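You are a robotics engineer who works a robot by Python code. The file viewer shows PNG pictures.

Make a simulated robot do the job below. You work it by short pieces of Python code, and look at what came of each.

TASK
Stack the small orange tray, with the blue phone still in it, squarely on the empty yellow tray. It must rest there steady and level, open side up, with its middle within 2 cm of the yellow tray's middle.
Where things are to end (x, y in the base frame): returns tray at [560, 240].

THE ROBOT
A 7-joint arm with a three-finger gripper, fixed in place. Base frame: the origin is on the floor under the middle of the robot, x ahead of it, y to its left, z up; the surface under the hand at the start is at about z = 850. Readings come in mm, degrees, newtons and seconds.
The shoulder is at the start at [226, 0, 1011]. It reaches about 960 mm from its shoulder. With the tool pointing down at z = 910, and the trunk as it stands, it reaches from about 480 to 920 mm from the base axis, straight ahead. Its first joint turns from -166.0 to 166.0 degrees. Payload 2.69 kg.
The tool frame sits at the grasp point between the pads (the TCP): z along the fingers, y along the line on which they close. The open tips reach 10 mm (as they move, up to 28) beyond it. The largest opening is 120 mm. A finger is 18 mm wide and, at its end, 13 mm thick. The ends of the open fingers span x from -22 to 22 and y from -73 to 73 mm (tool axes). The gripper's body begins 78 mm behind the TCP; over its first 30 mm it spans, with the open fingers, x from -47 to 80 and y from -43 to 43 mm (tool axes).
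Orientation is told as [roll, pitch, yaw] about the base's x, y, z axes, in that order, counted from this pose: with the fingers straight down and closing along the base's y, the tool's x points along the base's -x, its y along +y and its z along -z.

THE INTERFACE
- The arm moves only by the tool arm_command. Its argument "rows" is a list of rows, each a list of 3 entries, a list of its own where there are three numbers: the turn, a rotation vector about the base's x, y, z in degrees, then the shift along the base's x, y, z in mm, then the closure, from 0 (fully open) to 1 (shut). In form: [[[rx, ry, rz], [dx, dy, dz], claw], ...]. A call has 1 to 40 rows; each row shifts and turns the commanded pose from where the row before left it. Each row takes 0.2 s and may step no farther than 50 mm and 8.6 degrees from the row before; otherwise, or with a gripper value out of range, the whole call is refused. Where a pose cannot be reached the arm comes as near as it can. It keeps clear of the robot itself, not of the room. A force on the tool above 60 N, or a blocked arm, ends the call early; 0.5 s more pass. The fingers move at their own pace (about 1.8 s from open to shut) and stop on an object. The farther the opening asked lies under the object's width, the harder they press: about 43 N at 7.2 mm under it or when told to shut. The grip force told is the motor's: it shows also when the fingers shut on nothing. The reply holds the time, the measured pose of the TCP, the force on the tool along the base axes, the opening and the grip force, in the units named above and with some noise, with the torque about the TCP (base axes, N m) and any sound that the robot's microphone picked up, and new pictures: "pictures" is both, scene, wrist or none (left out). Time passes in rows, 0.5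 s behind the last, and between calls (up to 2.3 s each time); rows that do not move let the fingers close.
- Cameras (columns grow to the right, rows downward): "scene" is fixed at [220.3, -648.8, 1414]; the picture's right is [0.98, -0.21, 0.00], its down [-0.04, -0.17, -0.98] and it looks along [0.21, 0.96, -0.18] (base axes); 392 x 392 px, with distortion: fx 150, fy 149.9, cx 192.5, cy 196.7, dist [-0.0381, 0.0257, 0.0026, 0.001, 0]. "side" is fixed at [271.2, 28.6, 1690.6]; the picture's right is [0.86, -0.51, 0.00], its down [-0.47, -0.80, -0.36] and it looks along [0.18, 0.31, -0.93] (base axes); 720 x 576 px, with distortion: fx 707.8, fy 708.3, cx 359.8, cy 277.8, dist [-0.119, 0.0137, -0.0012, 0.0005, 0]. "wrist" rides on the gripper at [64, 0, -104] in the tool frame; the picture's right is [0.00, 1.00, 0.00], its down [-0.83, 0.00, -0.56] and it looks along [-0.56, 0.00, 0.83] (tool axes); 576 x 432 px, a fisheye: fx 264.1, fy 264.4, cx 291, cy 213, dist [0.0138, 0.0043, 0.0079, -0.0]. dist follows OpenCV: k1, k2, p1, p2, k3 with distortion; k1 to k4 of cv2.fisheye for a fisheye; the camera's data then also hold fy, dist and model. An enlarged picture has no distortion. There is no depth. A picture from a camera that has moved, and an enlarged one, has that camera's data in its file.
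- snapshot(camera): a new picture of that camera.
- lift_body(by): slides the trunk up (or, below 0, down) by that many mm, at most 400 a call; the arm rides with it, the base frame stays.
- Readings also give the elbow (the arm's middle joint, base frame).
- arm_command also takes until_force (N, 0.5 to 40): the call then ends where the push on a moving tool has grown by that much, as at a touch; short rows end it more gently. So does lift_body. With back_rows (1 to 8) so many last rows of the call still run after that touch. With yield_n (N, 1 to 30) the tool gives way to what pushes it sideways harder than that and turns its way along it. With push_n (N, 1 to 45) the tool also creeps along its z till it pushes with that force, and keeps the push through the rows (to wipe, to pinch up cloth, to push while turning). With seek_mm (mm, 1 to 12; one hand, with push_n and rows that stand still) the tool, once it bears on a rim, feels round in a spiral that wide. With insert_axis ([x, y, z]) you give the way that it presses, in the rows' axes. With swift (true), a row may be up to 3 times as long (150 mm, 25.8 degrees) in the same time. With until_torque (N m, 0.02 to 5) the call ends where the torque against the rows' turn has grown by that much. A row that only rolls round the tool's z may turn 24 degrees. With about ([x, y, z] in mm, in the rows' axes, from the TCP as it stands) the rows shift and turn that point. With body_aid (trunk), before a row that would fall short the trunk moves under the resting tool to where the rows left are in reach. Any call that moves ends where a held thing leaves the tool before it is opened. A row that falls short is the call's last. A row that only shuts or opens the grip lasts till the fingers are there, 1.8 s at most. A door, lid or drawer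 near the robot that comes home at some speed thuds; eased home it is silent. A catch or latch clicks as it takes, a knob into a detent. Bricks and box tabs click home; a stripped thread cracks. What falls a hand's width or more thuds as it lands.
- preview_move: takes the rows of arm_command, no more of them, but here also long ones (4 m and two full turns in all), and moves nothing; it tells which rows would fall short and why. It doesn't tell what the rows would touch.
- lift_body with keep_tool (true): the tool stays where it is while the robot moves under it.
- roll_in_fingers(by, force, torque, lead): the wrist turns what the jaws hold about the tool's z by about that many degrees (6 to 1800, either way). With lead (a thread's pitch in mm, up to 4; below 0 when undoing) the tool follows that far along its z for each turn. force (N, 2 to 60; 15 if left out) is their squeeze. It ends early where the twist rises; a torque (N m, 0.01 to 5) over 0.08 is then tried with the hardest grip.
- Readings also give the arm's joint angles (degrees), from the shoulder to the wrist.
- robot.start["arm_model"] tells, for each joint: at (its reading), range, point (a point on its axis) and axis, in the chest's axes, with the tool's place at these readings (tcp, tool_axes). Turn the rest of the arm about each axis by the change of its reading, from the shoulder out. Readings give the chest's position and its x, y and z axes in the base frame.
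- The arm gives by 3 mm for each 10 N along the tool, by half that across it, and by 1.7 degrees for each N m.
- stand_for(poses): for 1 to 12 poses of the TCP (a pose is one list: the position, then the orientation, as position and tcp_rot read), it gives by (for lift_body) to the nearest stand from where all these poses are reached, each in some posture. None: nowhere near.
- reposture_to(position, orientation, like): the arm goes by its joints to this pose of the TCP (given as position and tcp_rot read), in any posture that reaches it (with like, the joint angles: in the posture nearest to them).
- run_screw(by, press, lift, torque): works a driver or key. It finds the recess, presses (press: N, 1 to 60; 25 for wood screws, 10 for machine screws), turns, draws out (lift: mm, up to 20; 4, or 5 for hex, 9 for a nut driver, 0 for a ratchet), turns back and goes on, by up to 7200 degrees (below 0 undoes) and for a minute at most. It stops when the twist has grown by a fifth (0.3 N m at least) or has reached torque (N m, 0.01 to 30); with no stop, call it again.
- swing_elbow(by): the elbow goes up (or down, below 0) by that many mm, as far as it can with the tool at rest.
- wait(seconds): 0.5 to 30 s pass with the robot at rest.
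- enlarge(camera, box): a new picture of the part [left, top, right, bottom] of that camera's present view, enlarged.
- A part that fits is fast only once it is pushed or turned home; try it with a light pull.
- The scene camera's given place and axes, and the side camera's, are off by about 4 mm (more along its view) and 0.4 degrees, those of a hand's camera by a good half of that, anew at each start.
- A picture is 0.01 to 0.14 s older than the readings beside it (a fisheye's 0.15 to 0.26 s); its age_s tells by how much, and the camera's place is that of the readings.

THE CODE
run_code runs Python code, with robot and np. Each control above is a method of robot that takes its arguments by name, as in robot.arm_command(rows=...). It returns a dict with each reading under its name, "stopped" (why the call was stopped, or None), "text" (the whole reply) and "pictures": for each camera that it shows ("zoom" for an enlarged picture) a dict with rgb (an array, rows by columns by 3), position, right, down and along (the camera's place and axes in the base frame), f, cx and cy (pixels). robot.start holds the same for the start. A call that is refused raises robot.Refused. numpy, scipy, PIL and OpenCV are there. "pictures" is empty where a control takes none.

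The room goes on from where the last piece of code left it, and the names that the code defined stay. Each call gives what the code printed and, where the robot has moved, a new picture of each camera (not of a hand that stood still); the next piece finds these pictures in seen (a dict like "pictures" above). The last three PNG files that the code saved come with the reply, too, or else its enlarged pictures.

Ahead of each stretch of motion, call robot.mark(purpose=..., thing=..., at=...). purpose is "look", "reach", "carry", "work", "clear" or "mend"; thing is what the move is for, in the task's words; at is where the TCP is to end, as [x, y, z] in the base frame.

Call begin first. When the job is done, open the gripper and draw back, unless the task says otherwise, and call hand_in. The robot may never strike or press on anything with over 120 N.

Request:
begin()

```text
The code runs in /workdir/runs/start0.
t: 0.0
position: [482.8, 304.4, 1093.7]
tcp_rot: [0.0, 0.0, 0.1]
ft_force: [-1.1, 1.2, -0.7]
wrist_torque: [0.04, -0.02, -0.01]
width: 119.6
gripper_force: 0.1
joint angles: [-105.7, 111.4, 57.0, 101.4, -120.4, -115.2, -9.1]
elbow: [166.6, 321.7, 1158.9]
trunk travel left (down, up): [-588.0, 25.0]
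chest position: [125.9, -0.3, 1010.8]
chest axes: [[1.0, 0.0004, 0.0], [-0.0004, 1.0, 0.0], [0.0, 0.0, 1.0]]
at 0 s; pictures: scene, wrist, side
```

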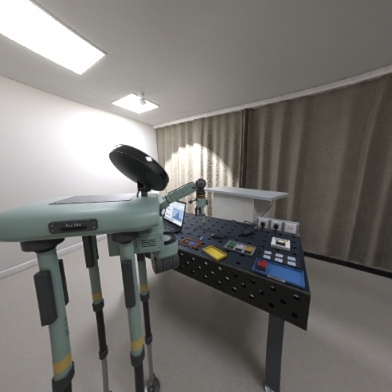

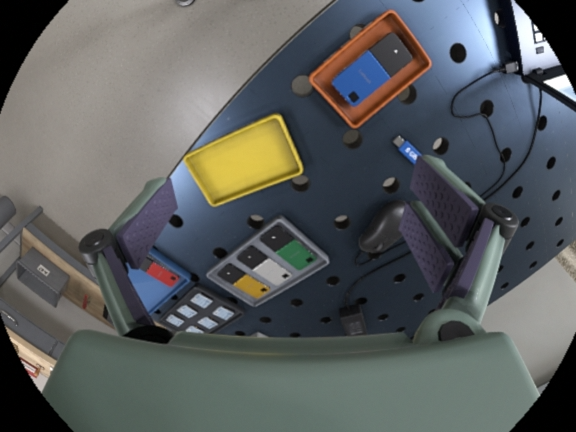

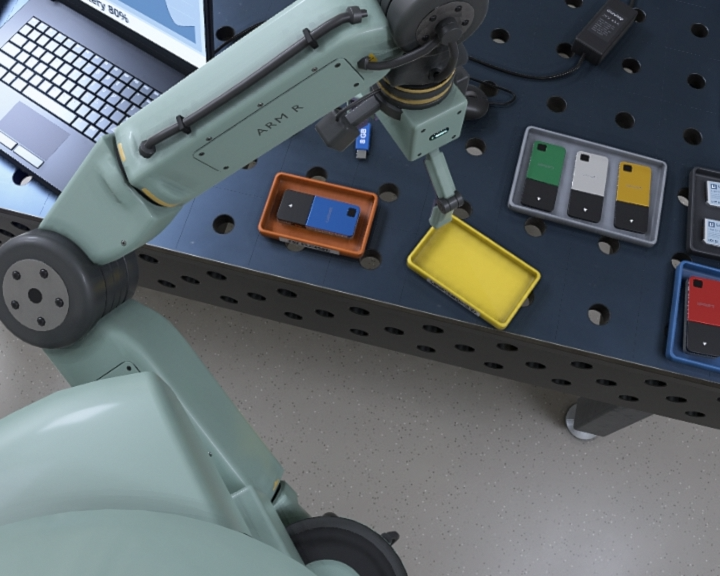

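```python
import numpy as np, cv2
from PIL import Image
s=robot.start
print({k:(v if k!='pictures' else None) for k,v in s.items()})
for c,p in s['pictures'].items():
    print(c,{k:v for k,v in p.items() if k!='rgb'})
z1=robot.enlarge(camera='side',box=[245,150,395,280])
z2=robot.enlarge(camera='side',box=[395,200,555,340])
for z in (z1,z2):
    p=z['pictures']['zoom']; print({k:(v if k!='rgb' else v.shape) for k,v in p.items()})
```

```text
{'stopped': None, 'text': 't: 0.0\nposition: [482.8, 304.4, 1093.7]\ntcp_rot: [0.0, 0.0, 0.1]\nft_force: [-1.1, 1.2, -0.7]\nwrist_torque: [0.04, -0.02, -0.01]\nwidth: 119.6\ngripper_force: 0.1\njoint angles: [-105.7, 111.4, 57.0, 101.4, -120.4, -115.2, -9.1]\nelbow: [166.6, 321.7, 1158.9]\ntrunk travel left (down, up): [-588.0, 25.0]\nchest position: [125.9, -0.3, 1010.8]\nchest axes: [[1.0, 0.0004, 0.0], [-0.0004, 1.0, 0.0], [0.0, 0.0, 1.0]]', 't': 0.0, 'position': [482.8, 304.4, 1093.7], 'tcp_rot': [0.0, 0.0, 0.1], 'ft_force': [-1.1, 1.2, -0.7], 'wrist_torque': [0.04, -0.02, -0.01], 'width': 119.6, 'gripper_force': 0.1, 'joint angles': [-105.7, 111.4, 57.0, 101.4, -120.4, -115.2, -9.1], 'elbow': [166.6, 321.7, 1158.9], 'trunk travel left (down, up)': [-588.0, 25.0], 'chest position': [125.9, -0.3, 1010.8], 'chest axes': [[1.0, 0.0004, 0.0], [-0.0004, 1.0, 0.0], [0.0, 0.0, 1.0]], 'pictures': None, 'arm_model': {'at': [-105.73, 111.35, 57.02, 101.4, -120.38, -115.16, -9.07], 'range': [[-164.0, 164.0], [-66.0, 124.0], [-147.0, 147.0], [2.0, 147.0], [-164.0, 164.0], [-115.0, 115.0], [-172.0, 172.0]], 'point': [[100.0, 0.0, 100.0], [100.0, 0.0, 0.0], [72.7, 96.8, 39.3], [39.5, 324.0, 149.0], [139.8, 339.0, 214.0], [358.6, 304.4, 318.1], [358.6, 304.4, 248.1]], 'axis': [[0.0, 0.0, -1.0], [0.9625, 0.2711, 0.0], [-0.2525, 0.8965, 0.3641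], [0.4411, 0.4416, -0.7813], [0.8941, -0.1413, 0.4249], [-0.1564, -0.9877, 0.0007], [-0.0005, -0.0006, -1.0]], 'slides': [False, False, False, False, False, False, False], 'tcp': [358.5, 304.3, 82.7], 'tool_axes': [[-1.0, -0.0012, 0.0005], [-0.0012, 1.0, -0.0006], [-0.0005, -0.0006, -1.0]]}}
scene {'position': array([ 220.3, -648.8, 1414. ]), 'right': array([ 0.9772, -0.2122,  0.    ]), 'down': array([-0.0375, -0.1726, -0.9843]), 'along': array([ 0.2089,  0.9619, -0.1766]), 'f': 150.0, 'cx': 192.5, 'cy': 196.7, 'fy': 149.9, 'dist': array([-0.0381,  0.0257,  0.0026,  0.001 ,  0.    ]), 'model': 'radial', 'age_s': 0.093}
wrist {'position': array([ 421.2,  301.9, 1197. ]), 'right': array([-5.8e-03,  1.0e+00, -6.0e-04]), 'down': array([0.8311, 0.0052, 0.5562]), 'along': array([ 0.5562,  0.0027, -0.8311]), 'f': 264.1, 'cx': 291.0, 'cy': 213.0, 'fy': 264.4, 'dist': array([ 0.0138,  0.0043,  0.0079, -0.    ]), 'model': 'fisheye', 'age_s': 0.223}
side {'position': array([ 271.2,   28.6, 1690.6]), 'right': array([ 0.8611, -0.5084,  0.    ]), 'down': array([-0.4745, -0.8037, -0.359 ]), 'along': array([ 0.1825,  0.3091, -0.9334]), 'f': 707.8, 'cx': 359.8, 'cy': 277.8, 'fy': 708.3, 'dist': array([-0.119 ,  0.0137, -0.0012,  0.0005,  0.    ]), 'model': 'radial', 'age_s': 0.12}
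{'position': array([ 271.2,   28.6, 1690.6]), 'right': array([ 0.8611, -0.5084,  0.    ]), 'down': array([-0.4745, -0.8037, -0.359 ]), 'along': array([ 0.1825,  0.3091, -0.9334]), 'f': 3133.0, 'cx': 537.6, 'cy': 568.8, 'age_s': 0.12, 'rgb': (579, 720, 3)}
{'position': array([ 271.2,   28.6, 1690.6]), 'right': array([ 0.8611, -0.5084,  0.    ]), 'down': array([-0.4745, -0.8037, -0.359 ]), 'along': array([ 0.1825,  0.3091, -0.9334]), 'f': 2898.8, 'cx': -115.9, 'cy': 321.1, 'age_s': 0.12, 'rgb': (579, 720, 3)}
at 0 s; pictures: 002_zoom.png, 003_zoom.png
```

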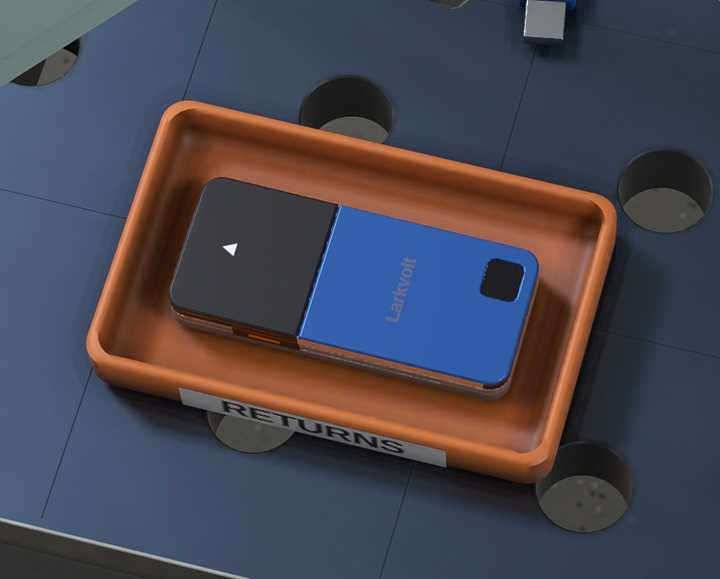

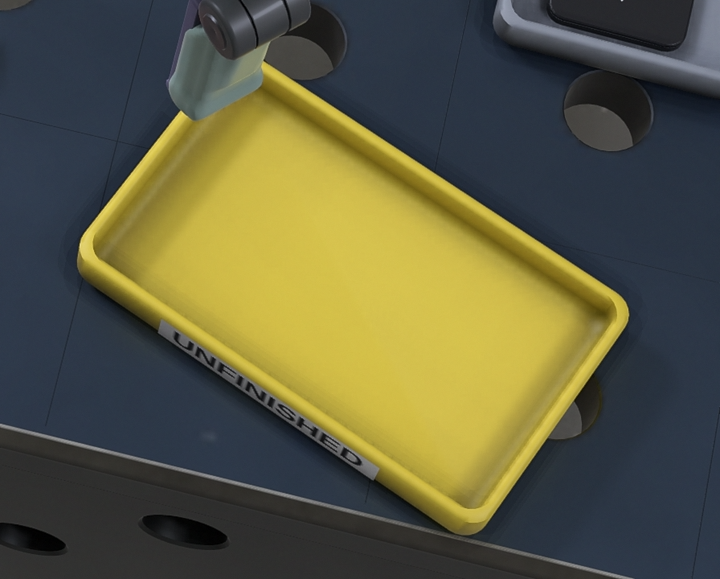

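```python
Z={}
Z['so']=z1['pictures']['zoom'];Z['sy']=z2['pictures']['zoom']
Z['wo']=robot.enlarge(camera='wrist',box=[298,0,442,138])['pictures']['zoom']
Z['wy']=robot.enlarge(camera='wrist',box=[175,100,315,220])['pictures']['zoom']
Z['sc']=robot.enlarge(camera='scene',box=[172,222,240,272])['pictures']['zoom']
for k,p in Z.items(): print(k,{k:(v if k!='rgb' else v.shape) for k,v in p.items()})
```

```text
so {'position': array([ 271.2,   28.6, 1690.6]), 'right': array([ 0.8611, -0.5084,  0.    ]), 'down': array([-0.4745, -0.8037, -0.359 ]), 'along': array([ 0.1825,  0.3091, -0.9334]), 'f': 3133.0, 'cx': 537.6, 'cy': 568.8, 'age_s': 0.12, 'rgb': (579, 720, 3)}
sy {'position': array([ 271.2,   28.6, 1690.6]), 'right': array([ 0.8611, -0.5084,  0.    ]), 'down': array([-0.4745, -0.8037, -0.359 ]), 'along': array([ 0.1825,  0.3091, -0.9334]), 'f': 2898.8, 'cx': -115.9, 'cy': 321.1, 'age_s': 0.12, 'rgb': (579, 720, 3)}
wo {'position': array([ 421.2,  301.9, 1197. ]), 'right': array([-5.8e-03,  1.0e+00, -6.0e-04]), 'down': array([0.8311, 0.0052, 0.5562]), 'along': array([ 0.5562,  0.0027, -0.8311]), 'f': 648.7, 'cx': 7.6, 'cy': 764.6, 'age_s': 0.223, 'rgb': (576, 576, 3)}
wy {'position': array([ 421.2,  301.9, 1197. ]), 'right': array([-5.8e-03,  1.0e+00, -6.0e-04]), 'down': array([0.8311, 0.0052, 0.5562]), 'along': array([ 0.5562,  0.0027, -0.8311]), 'f': 965.7, 'cx': 482.4, 'cy': 509.0, 'age_s': 0.223, 'rgb': (576, 576, 3)}
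sc {'position': array([ 220.3, -648.8, 1414. ]), 'right': array([ 0.9772, -0.2122,  0.    ]), 'down': array([-0.0375, -0.1726, -0.9843]), 'along': array([ 0.2089,  0.9619, -0.1766]), 'f': 859.2, 'cx': 118.1, 'cy': -93.4, 'age_s': 0.093, 'rgb': (392, 392, 3)}
at 0 s; pictures: 004_zoom.png, 005_zoom.png, 006_zoom.png
```

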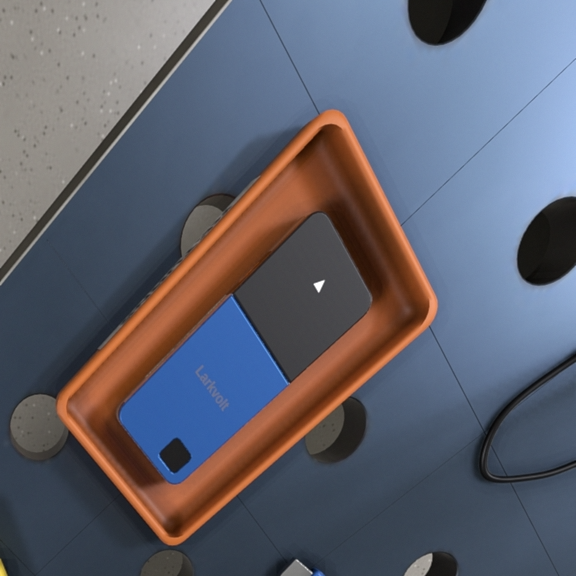

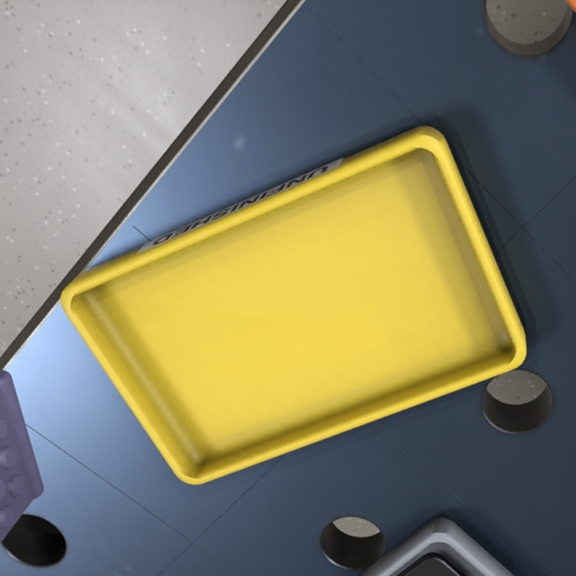

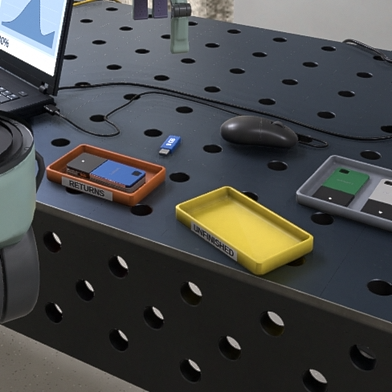

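```python
def ray(p,u,v):
    d=p['right']*(u-p['cx'])/p['f']+p['down']*(v-p['cy'])/p['f']+p['along']
    return np.array(p['position'],float),d/np.linalg.norm(d)
def tri(*rs):
    A=np.zeros((3,3));b=np.zeros(3)
    for o,d in rs:
        M=np.eye(3)-np.outer(d,d);A+=M;b+=M@o
    x=np.linalg.solve(A,b)
    return x,[round(float(np.linalg.norm(np.cross(x-o,d))),1) for o,d in rs]
def onz(p,u,v,z):
    o,d=ray(p,u,v);return o+d*(z-o[2])/d[2]
def proj(p,X):
    q=np.asarray(X,float)-p['position']
    z=q@p['along']
    return np.stack([p['cx']+p['f']*(q@p['right'])/z,p['cy']+p['f']*(q@p['down'])/z],-1)
np.set_printoptions(precision=1,suppress=True)
O=[((96,352),(331,117)),((180,107),(432,308)),((607,203),(172,539)),((541,462),(63,405))]
for a,b in O: print('O',tri(ray(Z['so'],*a),ray(Z['wo'],*b)))
print('arrow',tri(ray(Z['so'],231,249),ray(Z['wo'],319,286)))
print('cam',tri(ray(Z['so'],502,279),ray(Z['wo'],175,455)))
Y=[((86,252),(431,135)),((621,310),(190,478)),((470,519),(68,298))]
for a,b in Y: print('Y',tri(ray(Z['sy'],*a),ray(Z['wy'],*b)))
# holes
print('hole',tri(ray(Z['so'],584,486),ray(Z['wo'],39,427)))
print('hole',tri(ray(Z['sy'],608,110),ray(Z['wy'],352,542)))
for k in Z: Image.fromarray(Z[k]['rgb']).resize((Z[k]['rgb'].shape[1]*2,Z[k]['rgb'].shape[0]*2),Image.LANCZOS).save(f'/tmp/{k}.png')
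```

```text
O (array([356.1, 419. , 874.1]), [1.6, 1.6])
O (array([412.7, 472. , 882.6]), [1.9, 1.9])
O (array([498.1, 375.1, 902.1]), [0.4, 0.4])
O (array([448., 326., 875.]), [0.1, 0.1])
arrow (array([405. , 427.3, 876.2]), [1.7, 1.7])
cam (array([464.8, 374.8, 889.2]), [0.8, 0.8])
Y (array([493.3, 285.8, 878.5]), [0.7, 0.7])
Y (array([623.1, 188.3, 875.6]), [0.7, 0.7])
Y (array([547.8, 157.6, 875.5]), [0.7, 0.7])
hole (array([457.1, 316.4, 866.5]), [0.6, 0.6])
hole (array([664.7, 247.8, 861.3]), [1.4, 1.4])
at 0 s; pictures: wo.png, wy.png, sc.png
```

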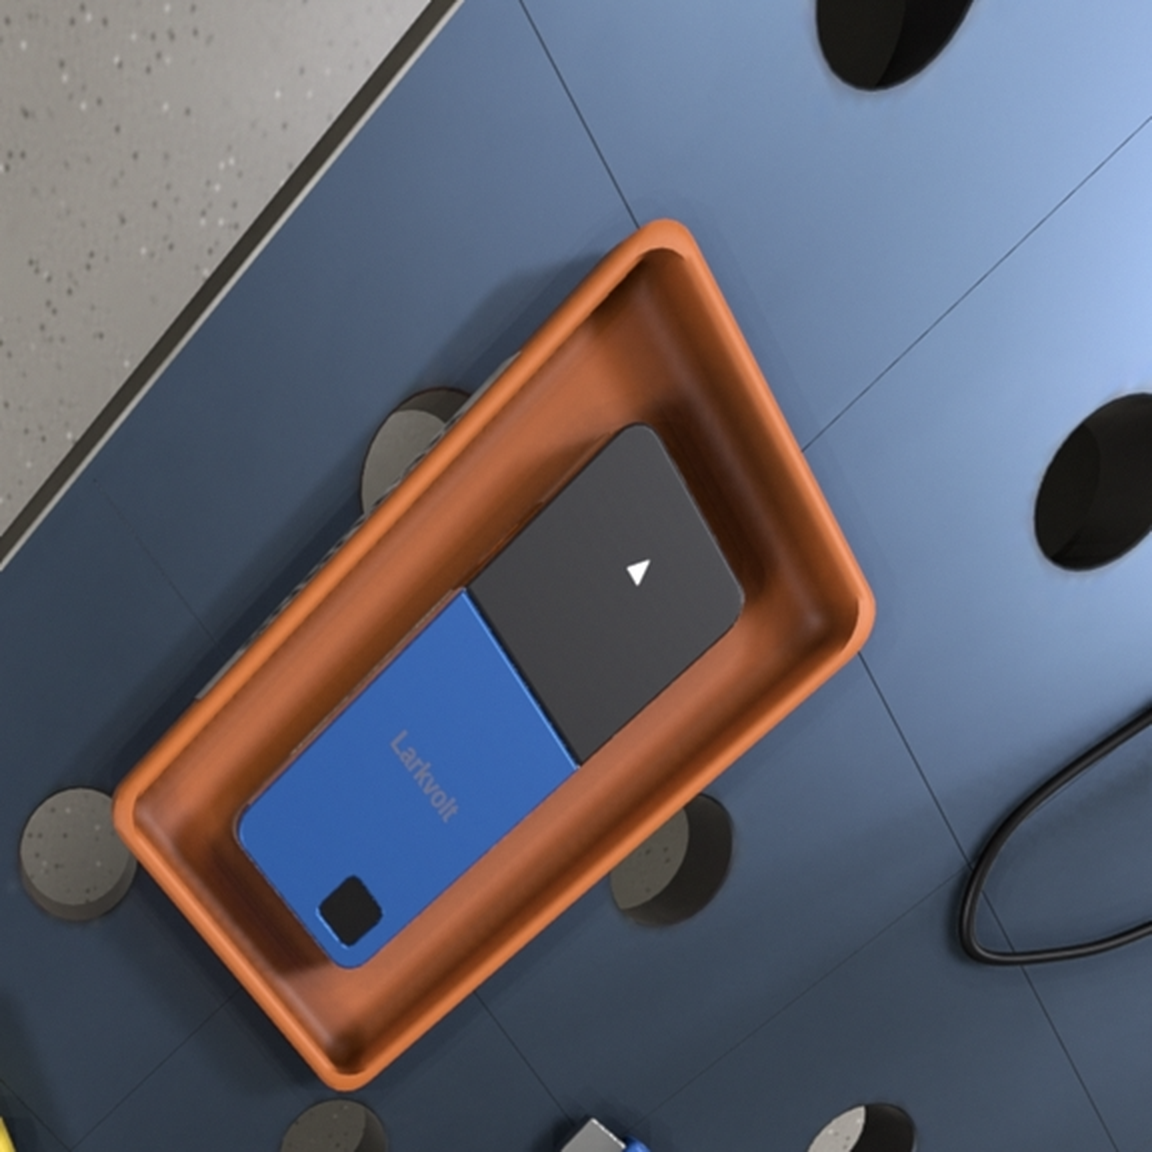

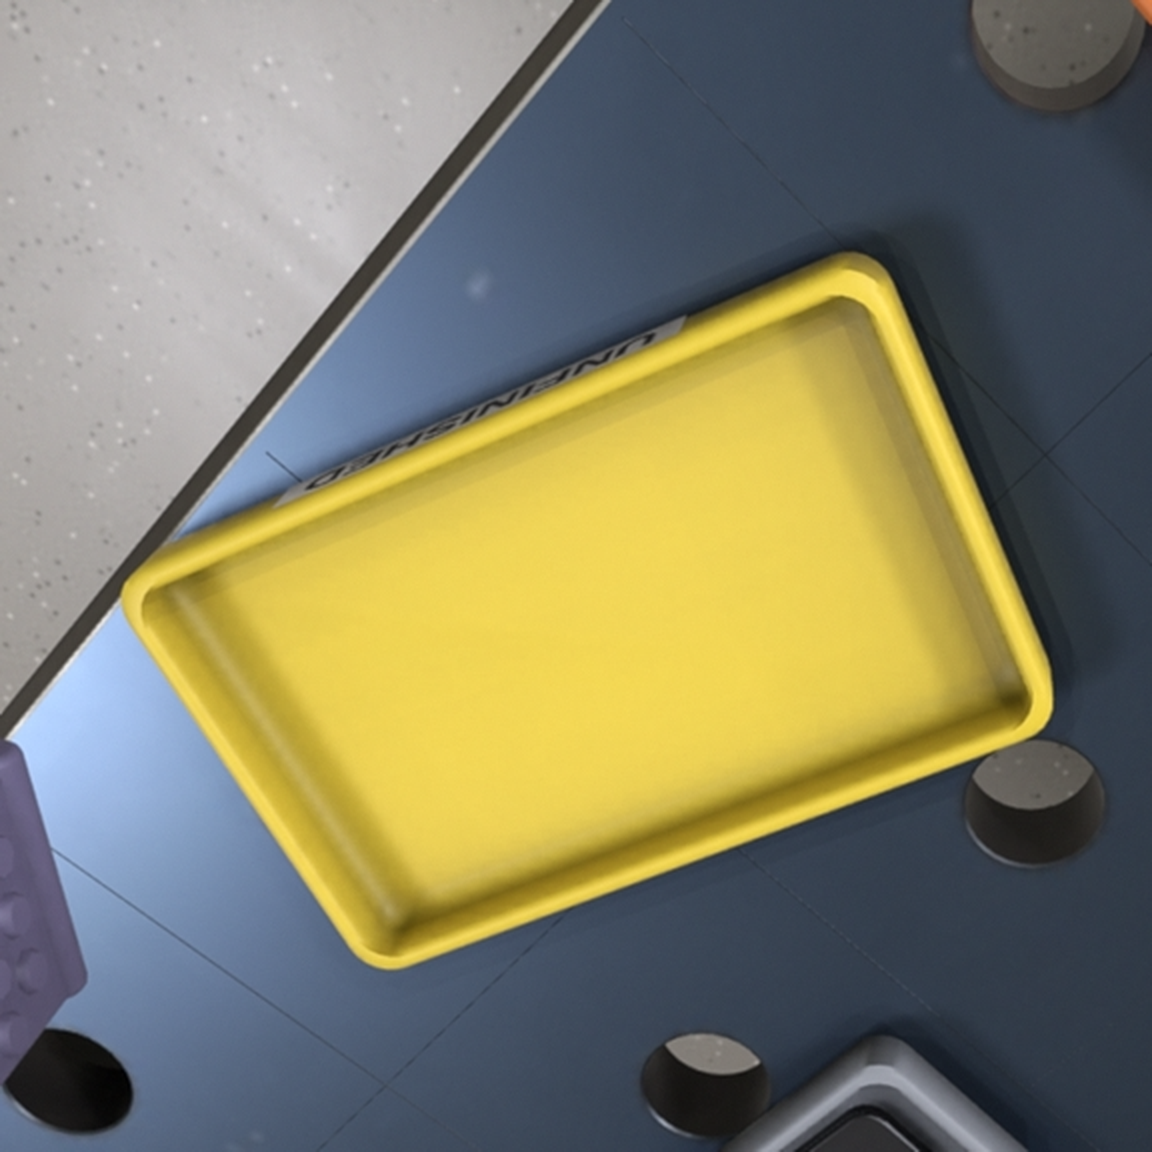

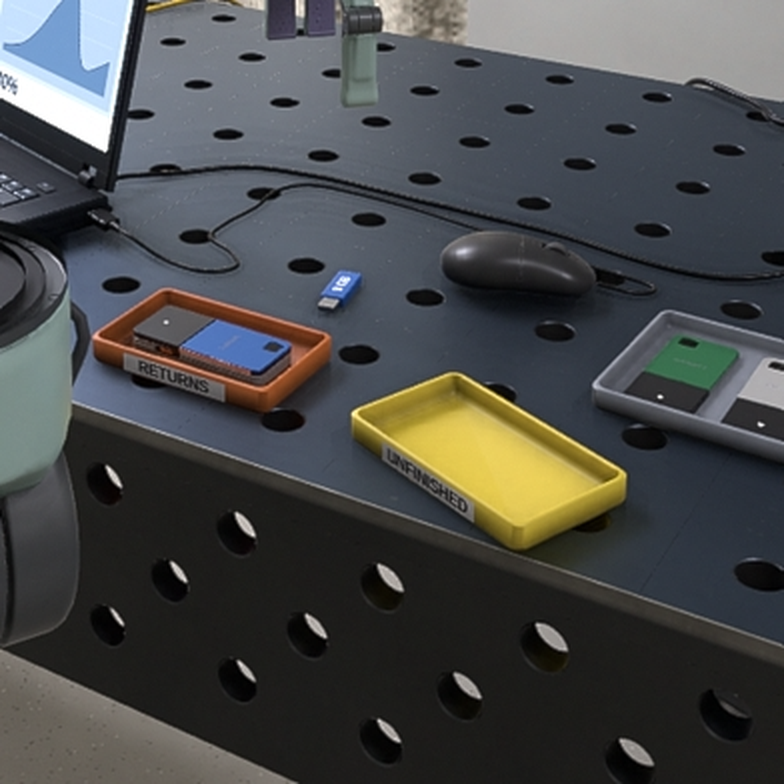

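```python
Z['co']=robot.enlarge(camera='scene',box=[178,236,204,254])['pictures']['zoom']
Z['cy']=robot.enlarge(camera='scene',box=[200,243,230,266])['pictures']['zoom']
for k in ['co','cy']:
    print(k,{a:(v if a!='rgb' else v.shape) for a,v in Z[k].items()})
    Image.fromarray(Z[k]['rgb']).resize((Z[k]['rgb'].shape[1]*3,Z[k]['rgb'].shape[0]*3),Image.LANCZOS).save(f'/tmp/{k}.png')
k='so';Image.fromarray(Z[k]['rgb']).resize((Z[k]['rgb'].shape[1]*2,Z[k]['rgb'].shape[0]*2),Image.LANCZOS).save(f'/tmp/{k}.png')
```

```text
co {'position': array([ 220.3, -648.8, 1414. ]), 'right': array([ 1. , -0.2,  0. ]), 'down': array([-0. , -0.2, -1. ]), 'along': array([ 0.2,  1. , -0.2]), 'f': 2253.8, 'cx': 218.5, 'cy': -531.3, 'age_s': 0.093, 'rgb': (392, 392, 3)}
cy {'position': array([ 220.3, -648.8, 1414. ]), 'right': array([ 1. , -0.2,  0. ]), 'down': array([-0. , -0.2, -1. ]), 'along': array([ 0.2,  1. , -0.2]), 'f': 1944.8, 'cx': -97.1, 'cy': -556.4, 'age_s': 0.093, 'rgb': (392, 392, 3)}
at 0 s; pictures: co.png, cy.png, so.png
```

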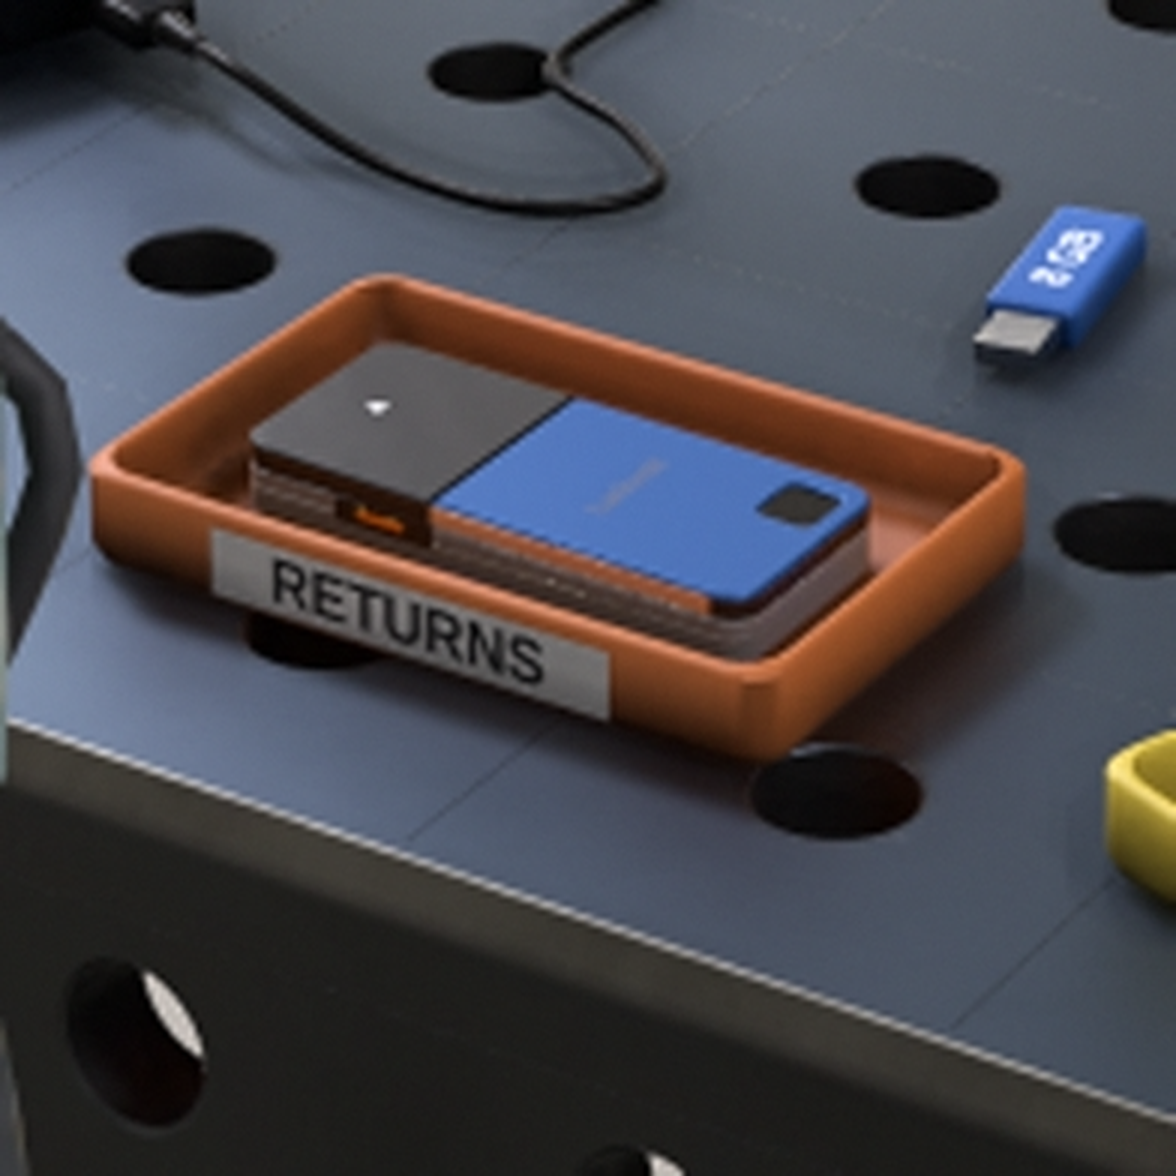

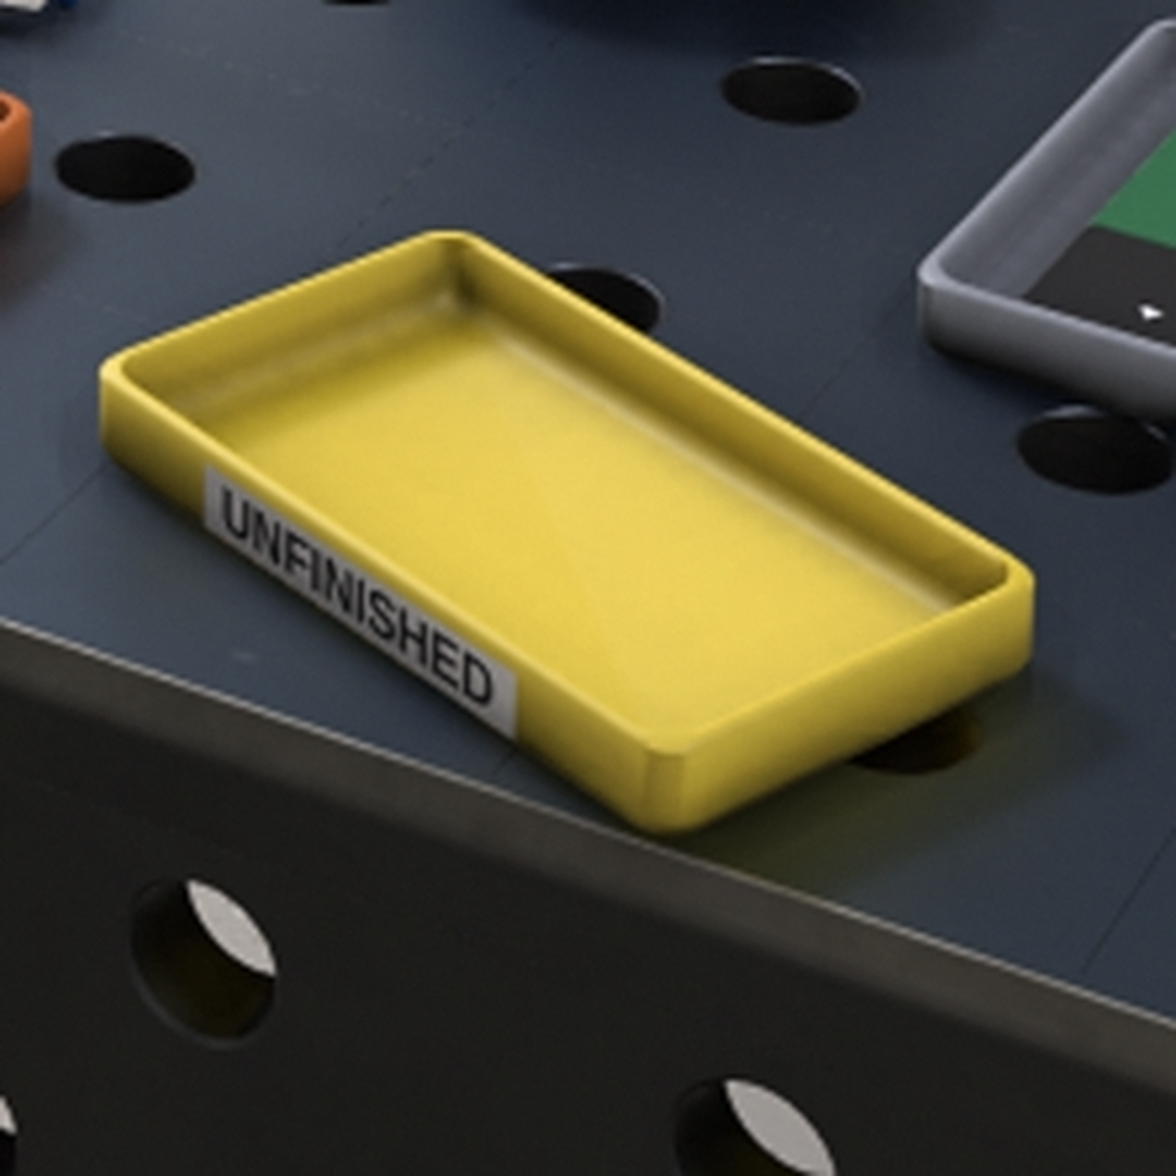

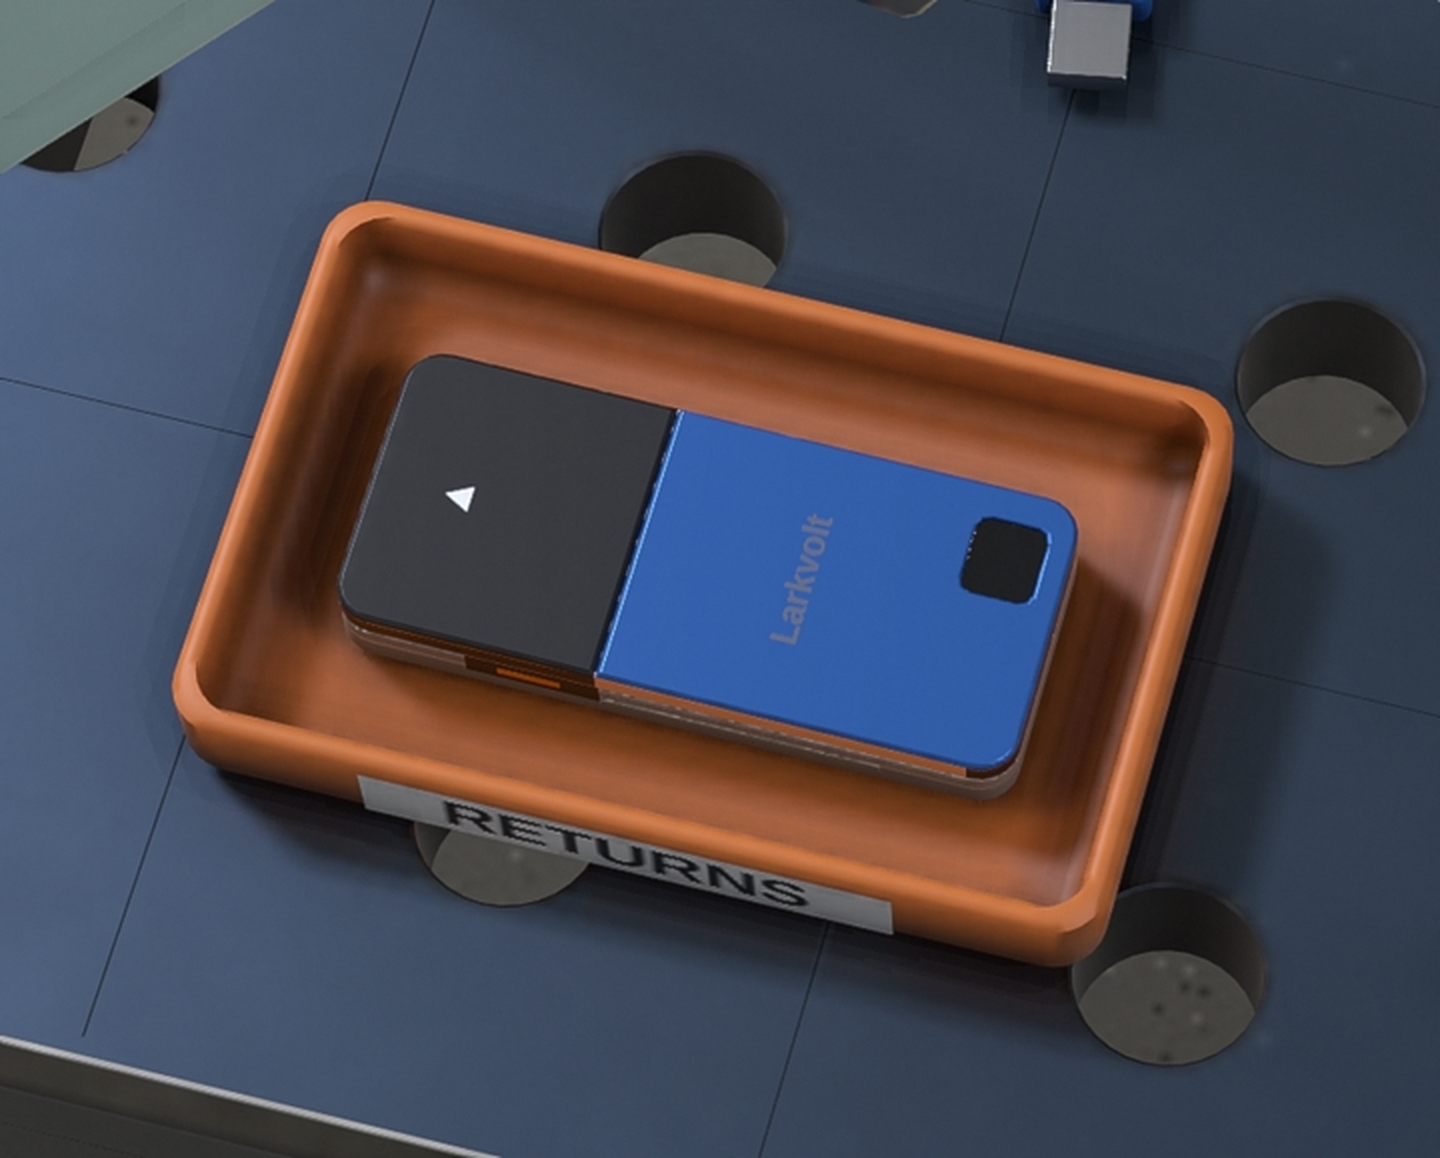

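```python
from scipy.optimize import least_squares
from scipy.spatial.transform import Rotation as Rot
np.set_printoptions(precision=2,suppress=True)
camof=lambda k:{'s':0,'w':1,'c':2}[k[0]]
def px(U,V,k): return np.array([(U)/k-0.5+0.5/k,(V)/k-0.5+0.5/k])
holes=[('so',(0,0),px(1168,973,2)),('so',(0,1),px(1331,380,2)),('so',(-1,1),px(694,231,2)),
('wo',(0,0),px(79,853,2)),('wo',(-1,1),px(671,858,2)),
('co',(0,0),px(836,792,3)),('co',(-2,1),px(201,261,3)),('co',(-1,2),px(927,185,3)),('co',(-2,2),px(494,71,3)),
('cy',(0,1),px(125,168,3)),('cy',(1,2),px(790,91,3)),('cy',(2,1),px(1095,448,3)),
('sy',(2,1),px(608,110,1)),('sy',(1,1),px(303,41,1)),
('wy',(1,1),px(1035,802,2)),('wy',(2,1),px(706,1085,2))]
free={'arrow':[('so',px(462,497,2)),('wo',px(638,571,2)),('co',px(378,405,3))],
'cam':[('so',px(1004,559,2)),('wo',px(351,910,2)),('co',px(798,504,3))],
'lo_tr':[('so',px(893,903,2)),('co',px(609,654,3))],
'lo_br':[('so',px(893,935,2)),('co',px(609,720,3)),('wo',px(196,697,2))],
'lo_tl':[('so',px(357,774,2)),('co',px(212,529,3))],
'lo_bl':[('so',px(366,808,2)),('co',px(212,594,3))],
'ly_tl':[('sy',px(161,320,1)),('cy',px(205,465,3)),('wy',px(677,341,2))],
'ly_br':[('sy',px(374,481,1)),('cy',px(515,739,3)),('wy',px(291,485,2))],
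'seam1':[('so',px(598,672,2)),('wo',px(466,589,2)),('co',px(434,501,3))],
'seam2':[('so',px(679,410,2)),('wo',px(580,767,2)),('co',px(575,398,3))],
}
# rim-top centre line corner points (mid of the corner arc)
rim={'o':[[('so',px(188,695,2)),('wo',px(665,236,2)),('co',px(102,468,3))],
          [('so',px(354,216,2)),('wo',px(865,616,2)),('co',px(385,279,3))],
          [('so',px(1213,407,2)),('wo',px(344,1081,2)),('co',px(1010,463,3))],
          [('so',px(1080,918,2)),('wo',px(124,812,2)),('co',px(758,670,3))]],
     'y':[[('sy',px(87,248,1)),('wy',px(866,286,2)),('cy',px(113,367,3))],
          [('wy',px(1034,717,2)),('cy',px(450,235,3))],
          [('sy',px(620,308,1)),('wy',px(381,960,2)),('cy',px(1020,576,3))],
          [('sy',px(470,515,1)),('wy',px(134,601,2)),('cy',px(664,746,3))]]}
def cam(k,x):
    c=x[camof(k)*6:camof(k)*6+6];p=dict(Z[k]);R=Rot.from_rotvec(np.radians(c[3:])).as_matrix()
    p['position']=p['position']+c[:3]
    for a in('right','down','along'):p[a]=R@p[a]
    return p
SG=[(-1,-1),(-1,1),(1,1),(1,-1)]
def corner(t,i):
    a=np.radians(t[3]);e1=np.array([np.cos(a),np.sin(a),0]);e2=np.array([-np.sin(a),np.cos(a),0])
    return t[:3]+e1*SG[i][0]*t[4]/2+e2*SG[i][1]*t[5]/2
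fk=list(free)
def res(x):
    r=[];C={k:cam(k,x) for k in Z}
    for i,(sp,sr) in enumerate([(3,.3),(1.8,.2),(3,.3)]):
        r+=list(x[i*6:i*6+3]/sp)+list(x[i*6+3:i*6+6]/sr)
    g=x[18:23];a=np.radians(g[3]);e1=np.array([np.cos(a),np.sin(a),0]);e2=np.array([-np.sin(a),np.cos(a),0])
    r.append((g[2]-850)/5)
    def e(k,X,u): return list((proj(C[k],X)-u)/1.0)
    for k,(i,j),u in holes: r+=e(k,g[:3]+g[4]*(i*e1+j*e2),u)
    for n,t in (('o',x[23:29]),('y',x[29:35])):
        for i in range(4):
            for k,u in rim[n][i]: r+=list(np.array(e(k,corner(t,i),u))/1.5)
    for i,n in enumerate(fk):
        for k,u in free[n]: r+=e(k,x[35+3*i:38+3*i],u)
    return np.array(r)
x0=np.r_[np.zeros(18),460,320,850,-45,100, 430,400,870,-45,135,78, 560,240,870,-67,140,82]
for n in fk:x0=np.r_[x0,tri(*[ray(Z[k],*u) for k,u in free[n]])[0]]
S=least_squares(res,x0,loss='soft_l1');x=S.x
sd=np.sqrt(np.diag(np.linalg.inv(S.jac.T@S.jac)))
print(x[:18].reshape(3,6));print('grid',x[18:23],sd[18:23]);print('o',x[23:29],sd[23:29]);print('y',x[29:35],sd[29:35])
for i,n in enumerate(fk):print(n,x[35+3*i:38+3*i])
print(S.fun[18:])
```

```text
[[ 0.64 -0.38  1.82 -0.31  0.06  0.04]
 [-0.25 -0.19 -1.25  0.07 -0.08  0.05]
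 [ 0.06  0.96  1.01  0.1   0.34 -0.21]]
grid [459.39 317.17 850.93 -45.05  99.64] [1.93 2.08 2.46 0.15 0.37]
o [431.35 401.85 868.21 -45.03 132.14  81.71] [1.95 2.26 2.43 0.25 0.67 0.67]
y [562.42 235.9  867.7  -67.68 141.36  82.34] [1.97 1.96 2.39 0.23 0.71 0.57]
arrow [405.15 427.92 869.04]
cam [468.47 379.59 867.72]
lo_tr [427.75 341.43 865.68]
lo_br [427.59 341.69 853.87]
lo_tl [371.39 398.38 865.09]
lo_bl [371.3  398.12 853.49]
ly_tl [505.51 254.59 865.32]
ly_br [535.99 181.17 853.55]
seam1 [408.56 393.69 868.15]
seam2 [439.54 424.9  867.94]
[ 0.19 -0.12  0.31 -0.23  0.19 -0.39  0.98  0.    0.81  0.28  0.79  0.2
 -0.18 -0.42 -0.2   0.43  0.24  0.91  0.04 -0.37 -0.4  -0.56 -0.08 -0.16
  0.65  0.29  0.8  -0.68 -0.97  0.04  0.38  0.16  0.64  0.6   1.22  0.18
 -1.08 -0.39 -1.12 -0.02 -0.25 -0.3   2.28 -2.19  0.21  0.52  2.61  0.66
  0.08  0.71  0.23 -1.56 -2.41  0.22  0.29  0.55  0.1  -0.26 -0.02 -1.12
  0.23 -0.18  0.12  2.33 -0.21  0.98  0.2   0.52  0.3  -0.09 -0.55 -0.25
 -0.11  2.11 -0.2   0.65 -1.92 -0.29 -1.35  0.41 -0.34 -0.04 -0.46 -0.18
  0.23 -0.11  0.14  0.13 -0.07  0.42 -0.1  -0.17  0.07  0.32 -0.05 -0.06
 -0.51  0.06  0.26 -0.54 -0.27  0.23 -0.1  -0.47  0.04  0.08 -0.04 -0.15
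  0.01  1.21 -0.17  0.29 -0.26  0.29 -4.44 -0.47  0.01 -0.1   0.24 -0.2
  0.68 -0.42 -0.22 -0.64  0.34 -0.22  0.   -0.11 -0.48 -0.54 -0.43  0.25
  0.13]
at 0 s; pictures: none, as the robot has not moved
```

```python
X1=x.copy();C={k:cam(k,X1) for k in Z}
TO=X1[23:29].copy();TY=X1[29:35].copy()
def rect(p,t,z,hx=85,hy=55,s=7,grid=True):
    a=np.radians(t[3]);e1=np.array([np.cos(a),np.sin(a),0]);e2=np.array([-np.sin(a),np.cos(a),0])
    U,V=np.meshgrid(np.arange(-hx*s,hx*s+1)/s,-np.arange(-hy*s,hy*s+1)/s)
    P=np.array([t[0],t[1],z])+U[...,None]*e1+V[...,None]*e2
    uv=proj(p,P).astype(np.float32)
    im=cv2.remap(np.ascontiguousarray(p['rgb']),uv[...,0],uv[...,1],cv2.INTER_CUBIC)
    if grid:
        for u in range(-hx//5*5+5,hx,5):
            cv2.line(im,((u+hx)*s,hy*s-4),((u+hx)*s,hy*s+4),(255,255,255) if u%10==0 else (0,255,0),1)
        for v in range(-hy//5*5+5,hy,5):
            cv2.line(im,(hx*s-4,(v+hy)*s),(hx*s+4,(v+hy)*s),(255,255,255) if v%10==0 else (0,255,0),1)
    return im
Image.fromarray(np.vstack([rect(C['so'],TO,868.2),rect(C['wo'],TO,868.2)])).save('ro.png')
Image.fromarray(np.vstack([rect(C['sy'],TY,868),rect(C['wy'],TY,868)])).save('ry.png')
```

```text
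at 0 s; pictures: ro.png, ry.png
```

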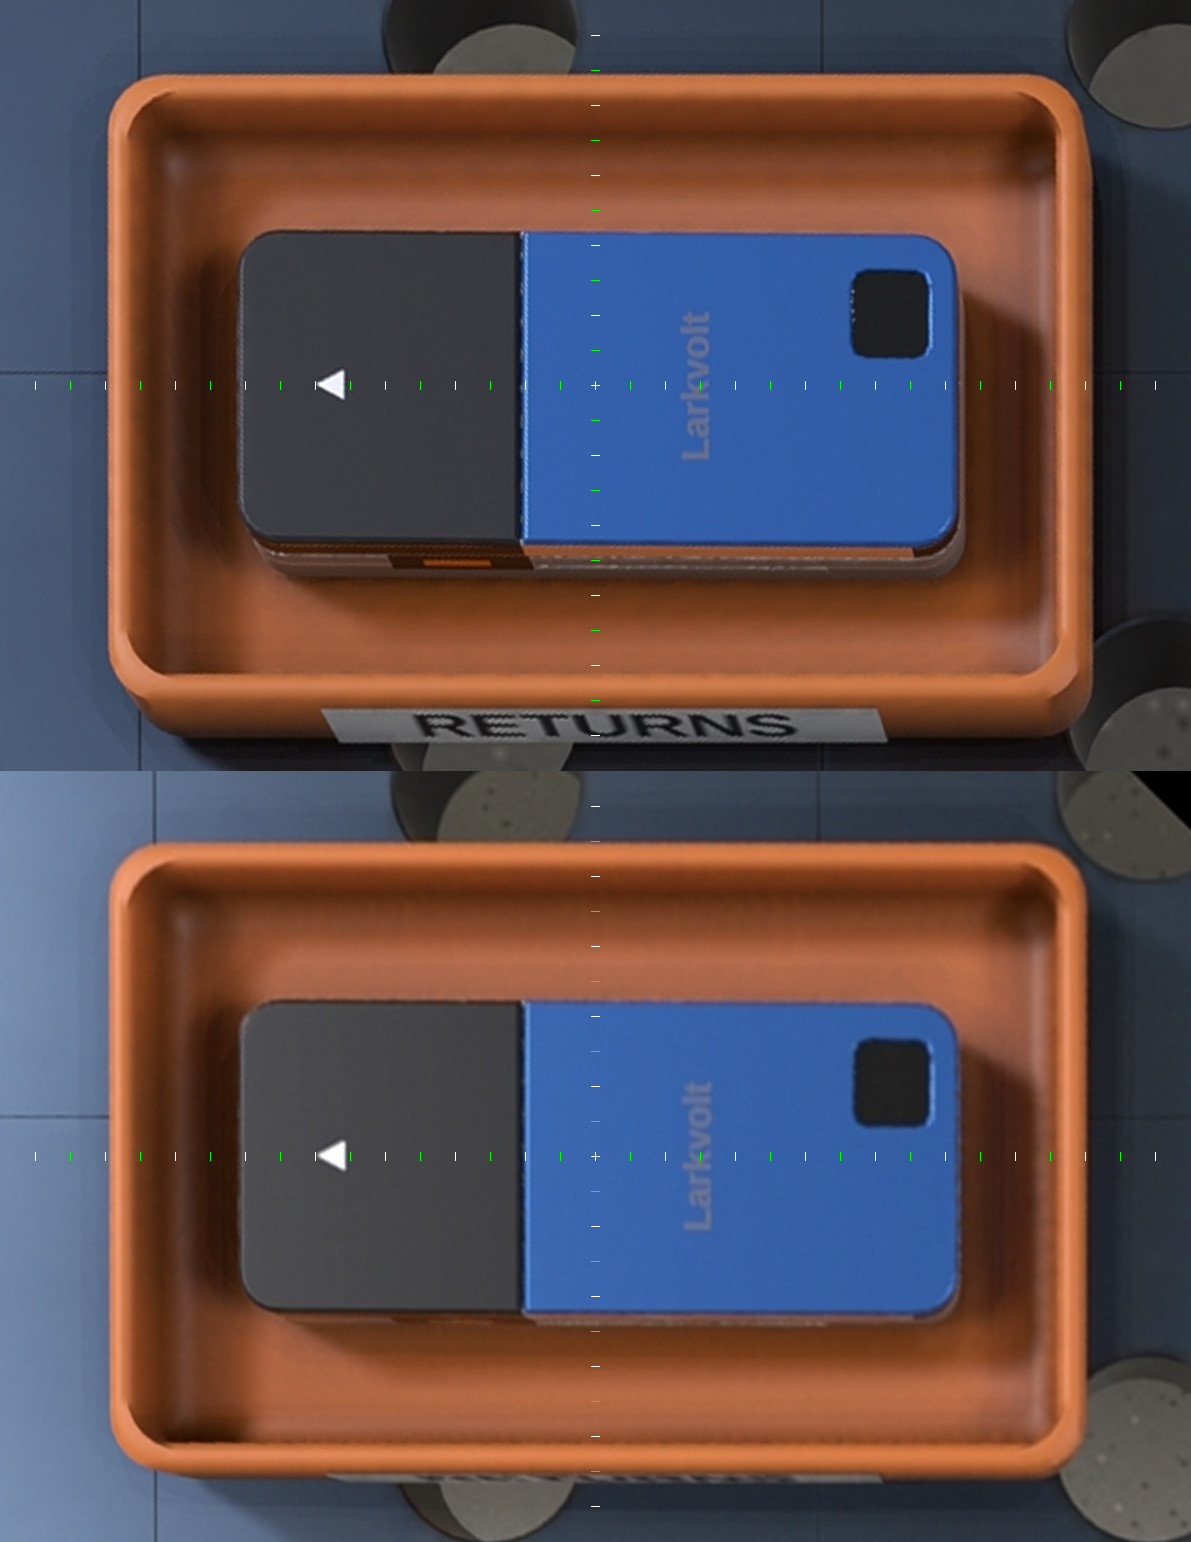

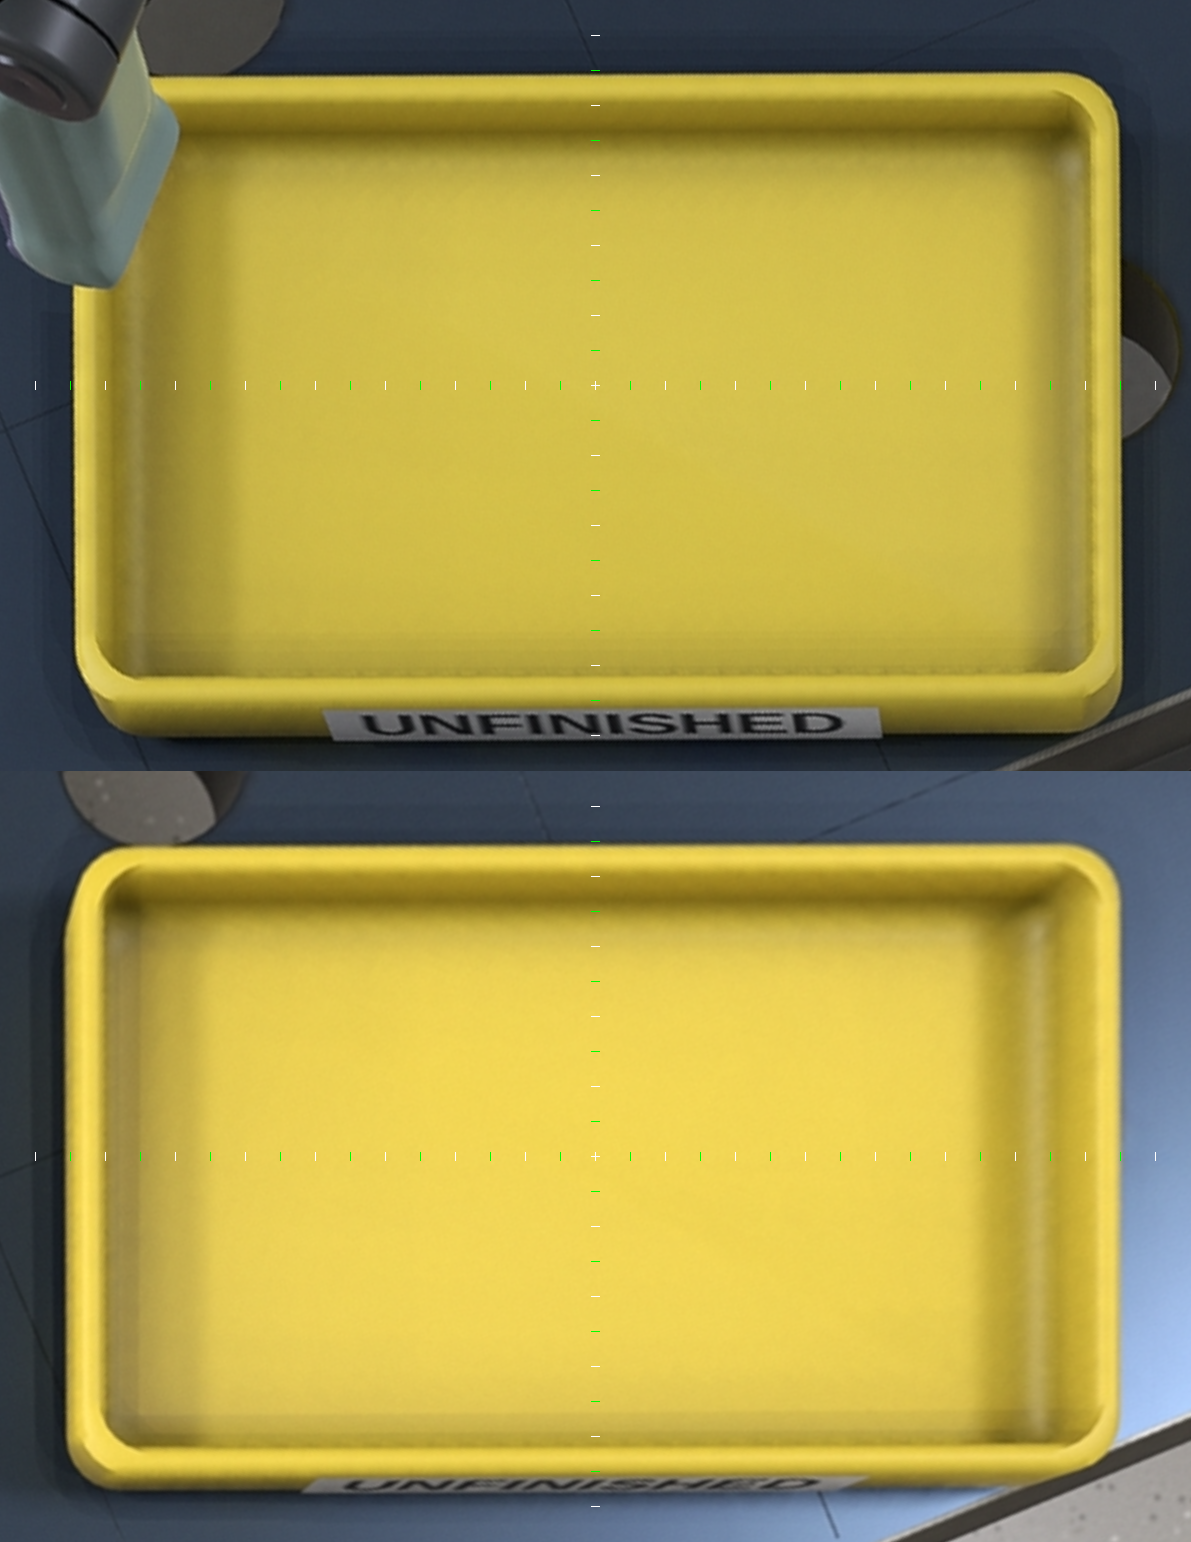

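```python
g=robot.enlarge(camera='scene',box=[186,194,216,224])['pictures']['zoom'];Z['cg']=g
Image.fromarray(g['rgb']).resize((1176,1176),Image.LANCZOS).save('cg.png')
p0=np.array(s['position'])
pre=np.array([431.5,401.8,925.]);gr=np.array([431.5,401.8,875.])
rows=[[[0,0,-45.1],list(pre-p0),0.13],[[0,0,0],list(gr-pre),0.13],[[0,0,0],[0,0,45],0.3],[[0,0,-22.6],[129.5,-162,0],0.3],[[0,0,0],[0,0,-27],0.3],[[0,0,0],[0,0,120],0.1]]
r=robot.preview_move(rows=rows);print(r['text'])
print(robot.stand_for(poses=[[431.5,401.8,875,0,0,-45],[561,240,893,0,0,-67.6]])['text'])
```

```text
every row is in reach
by: 0.0
at 0 s; pictures: scene, wrist, side, cg.png
```

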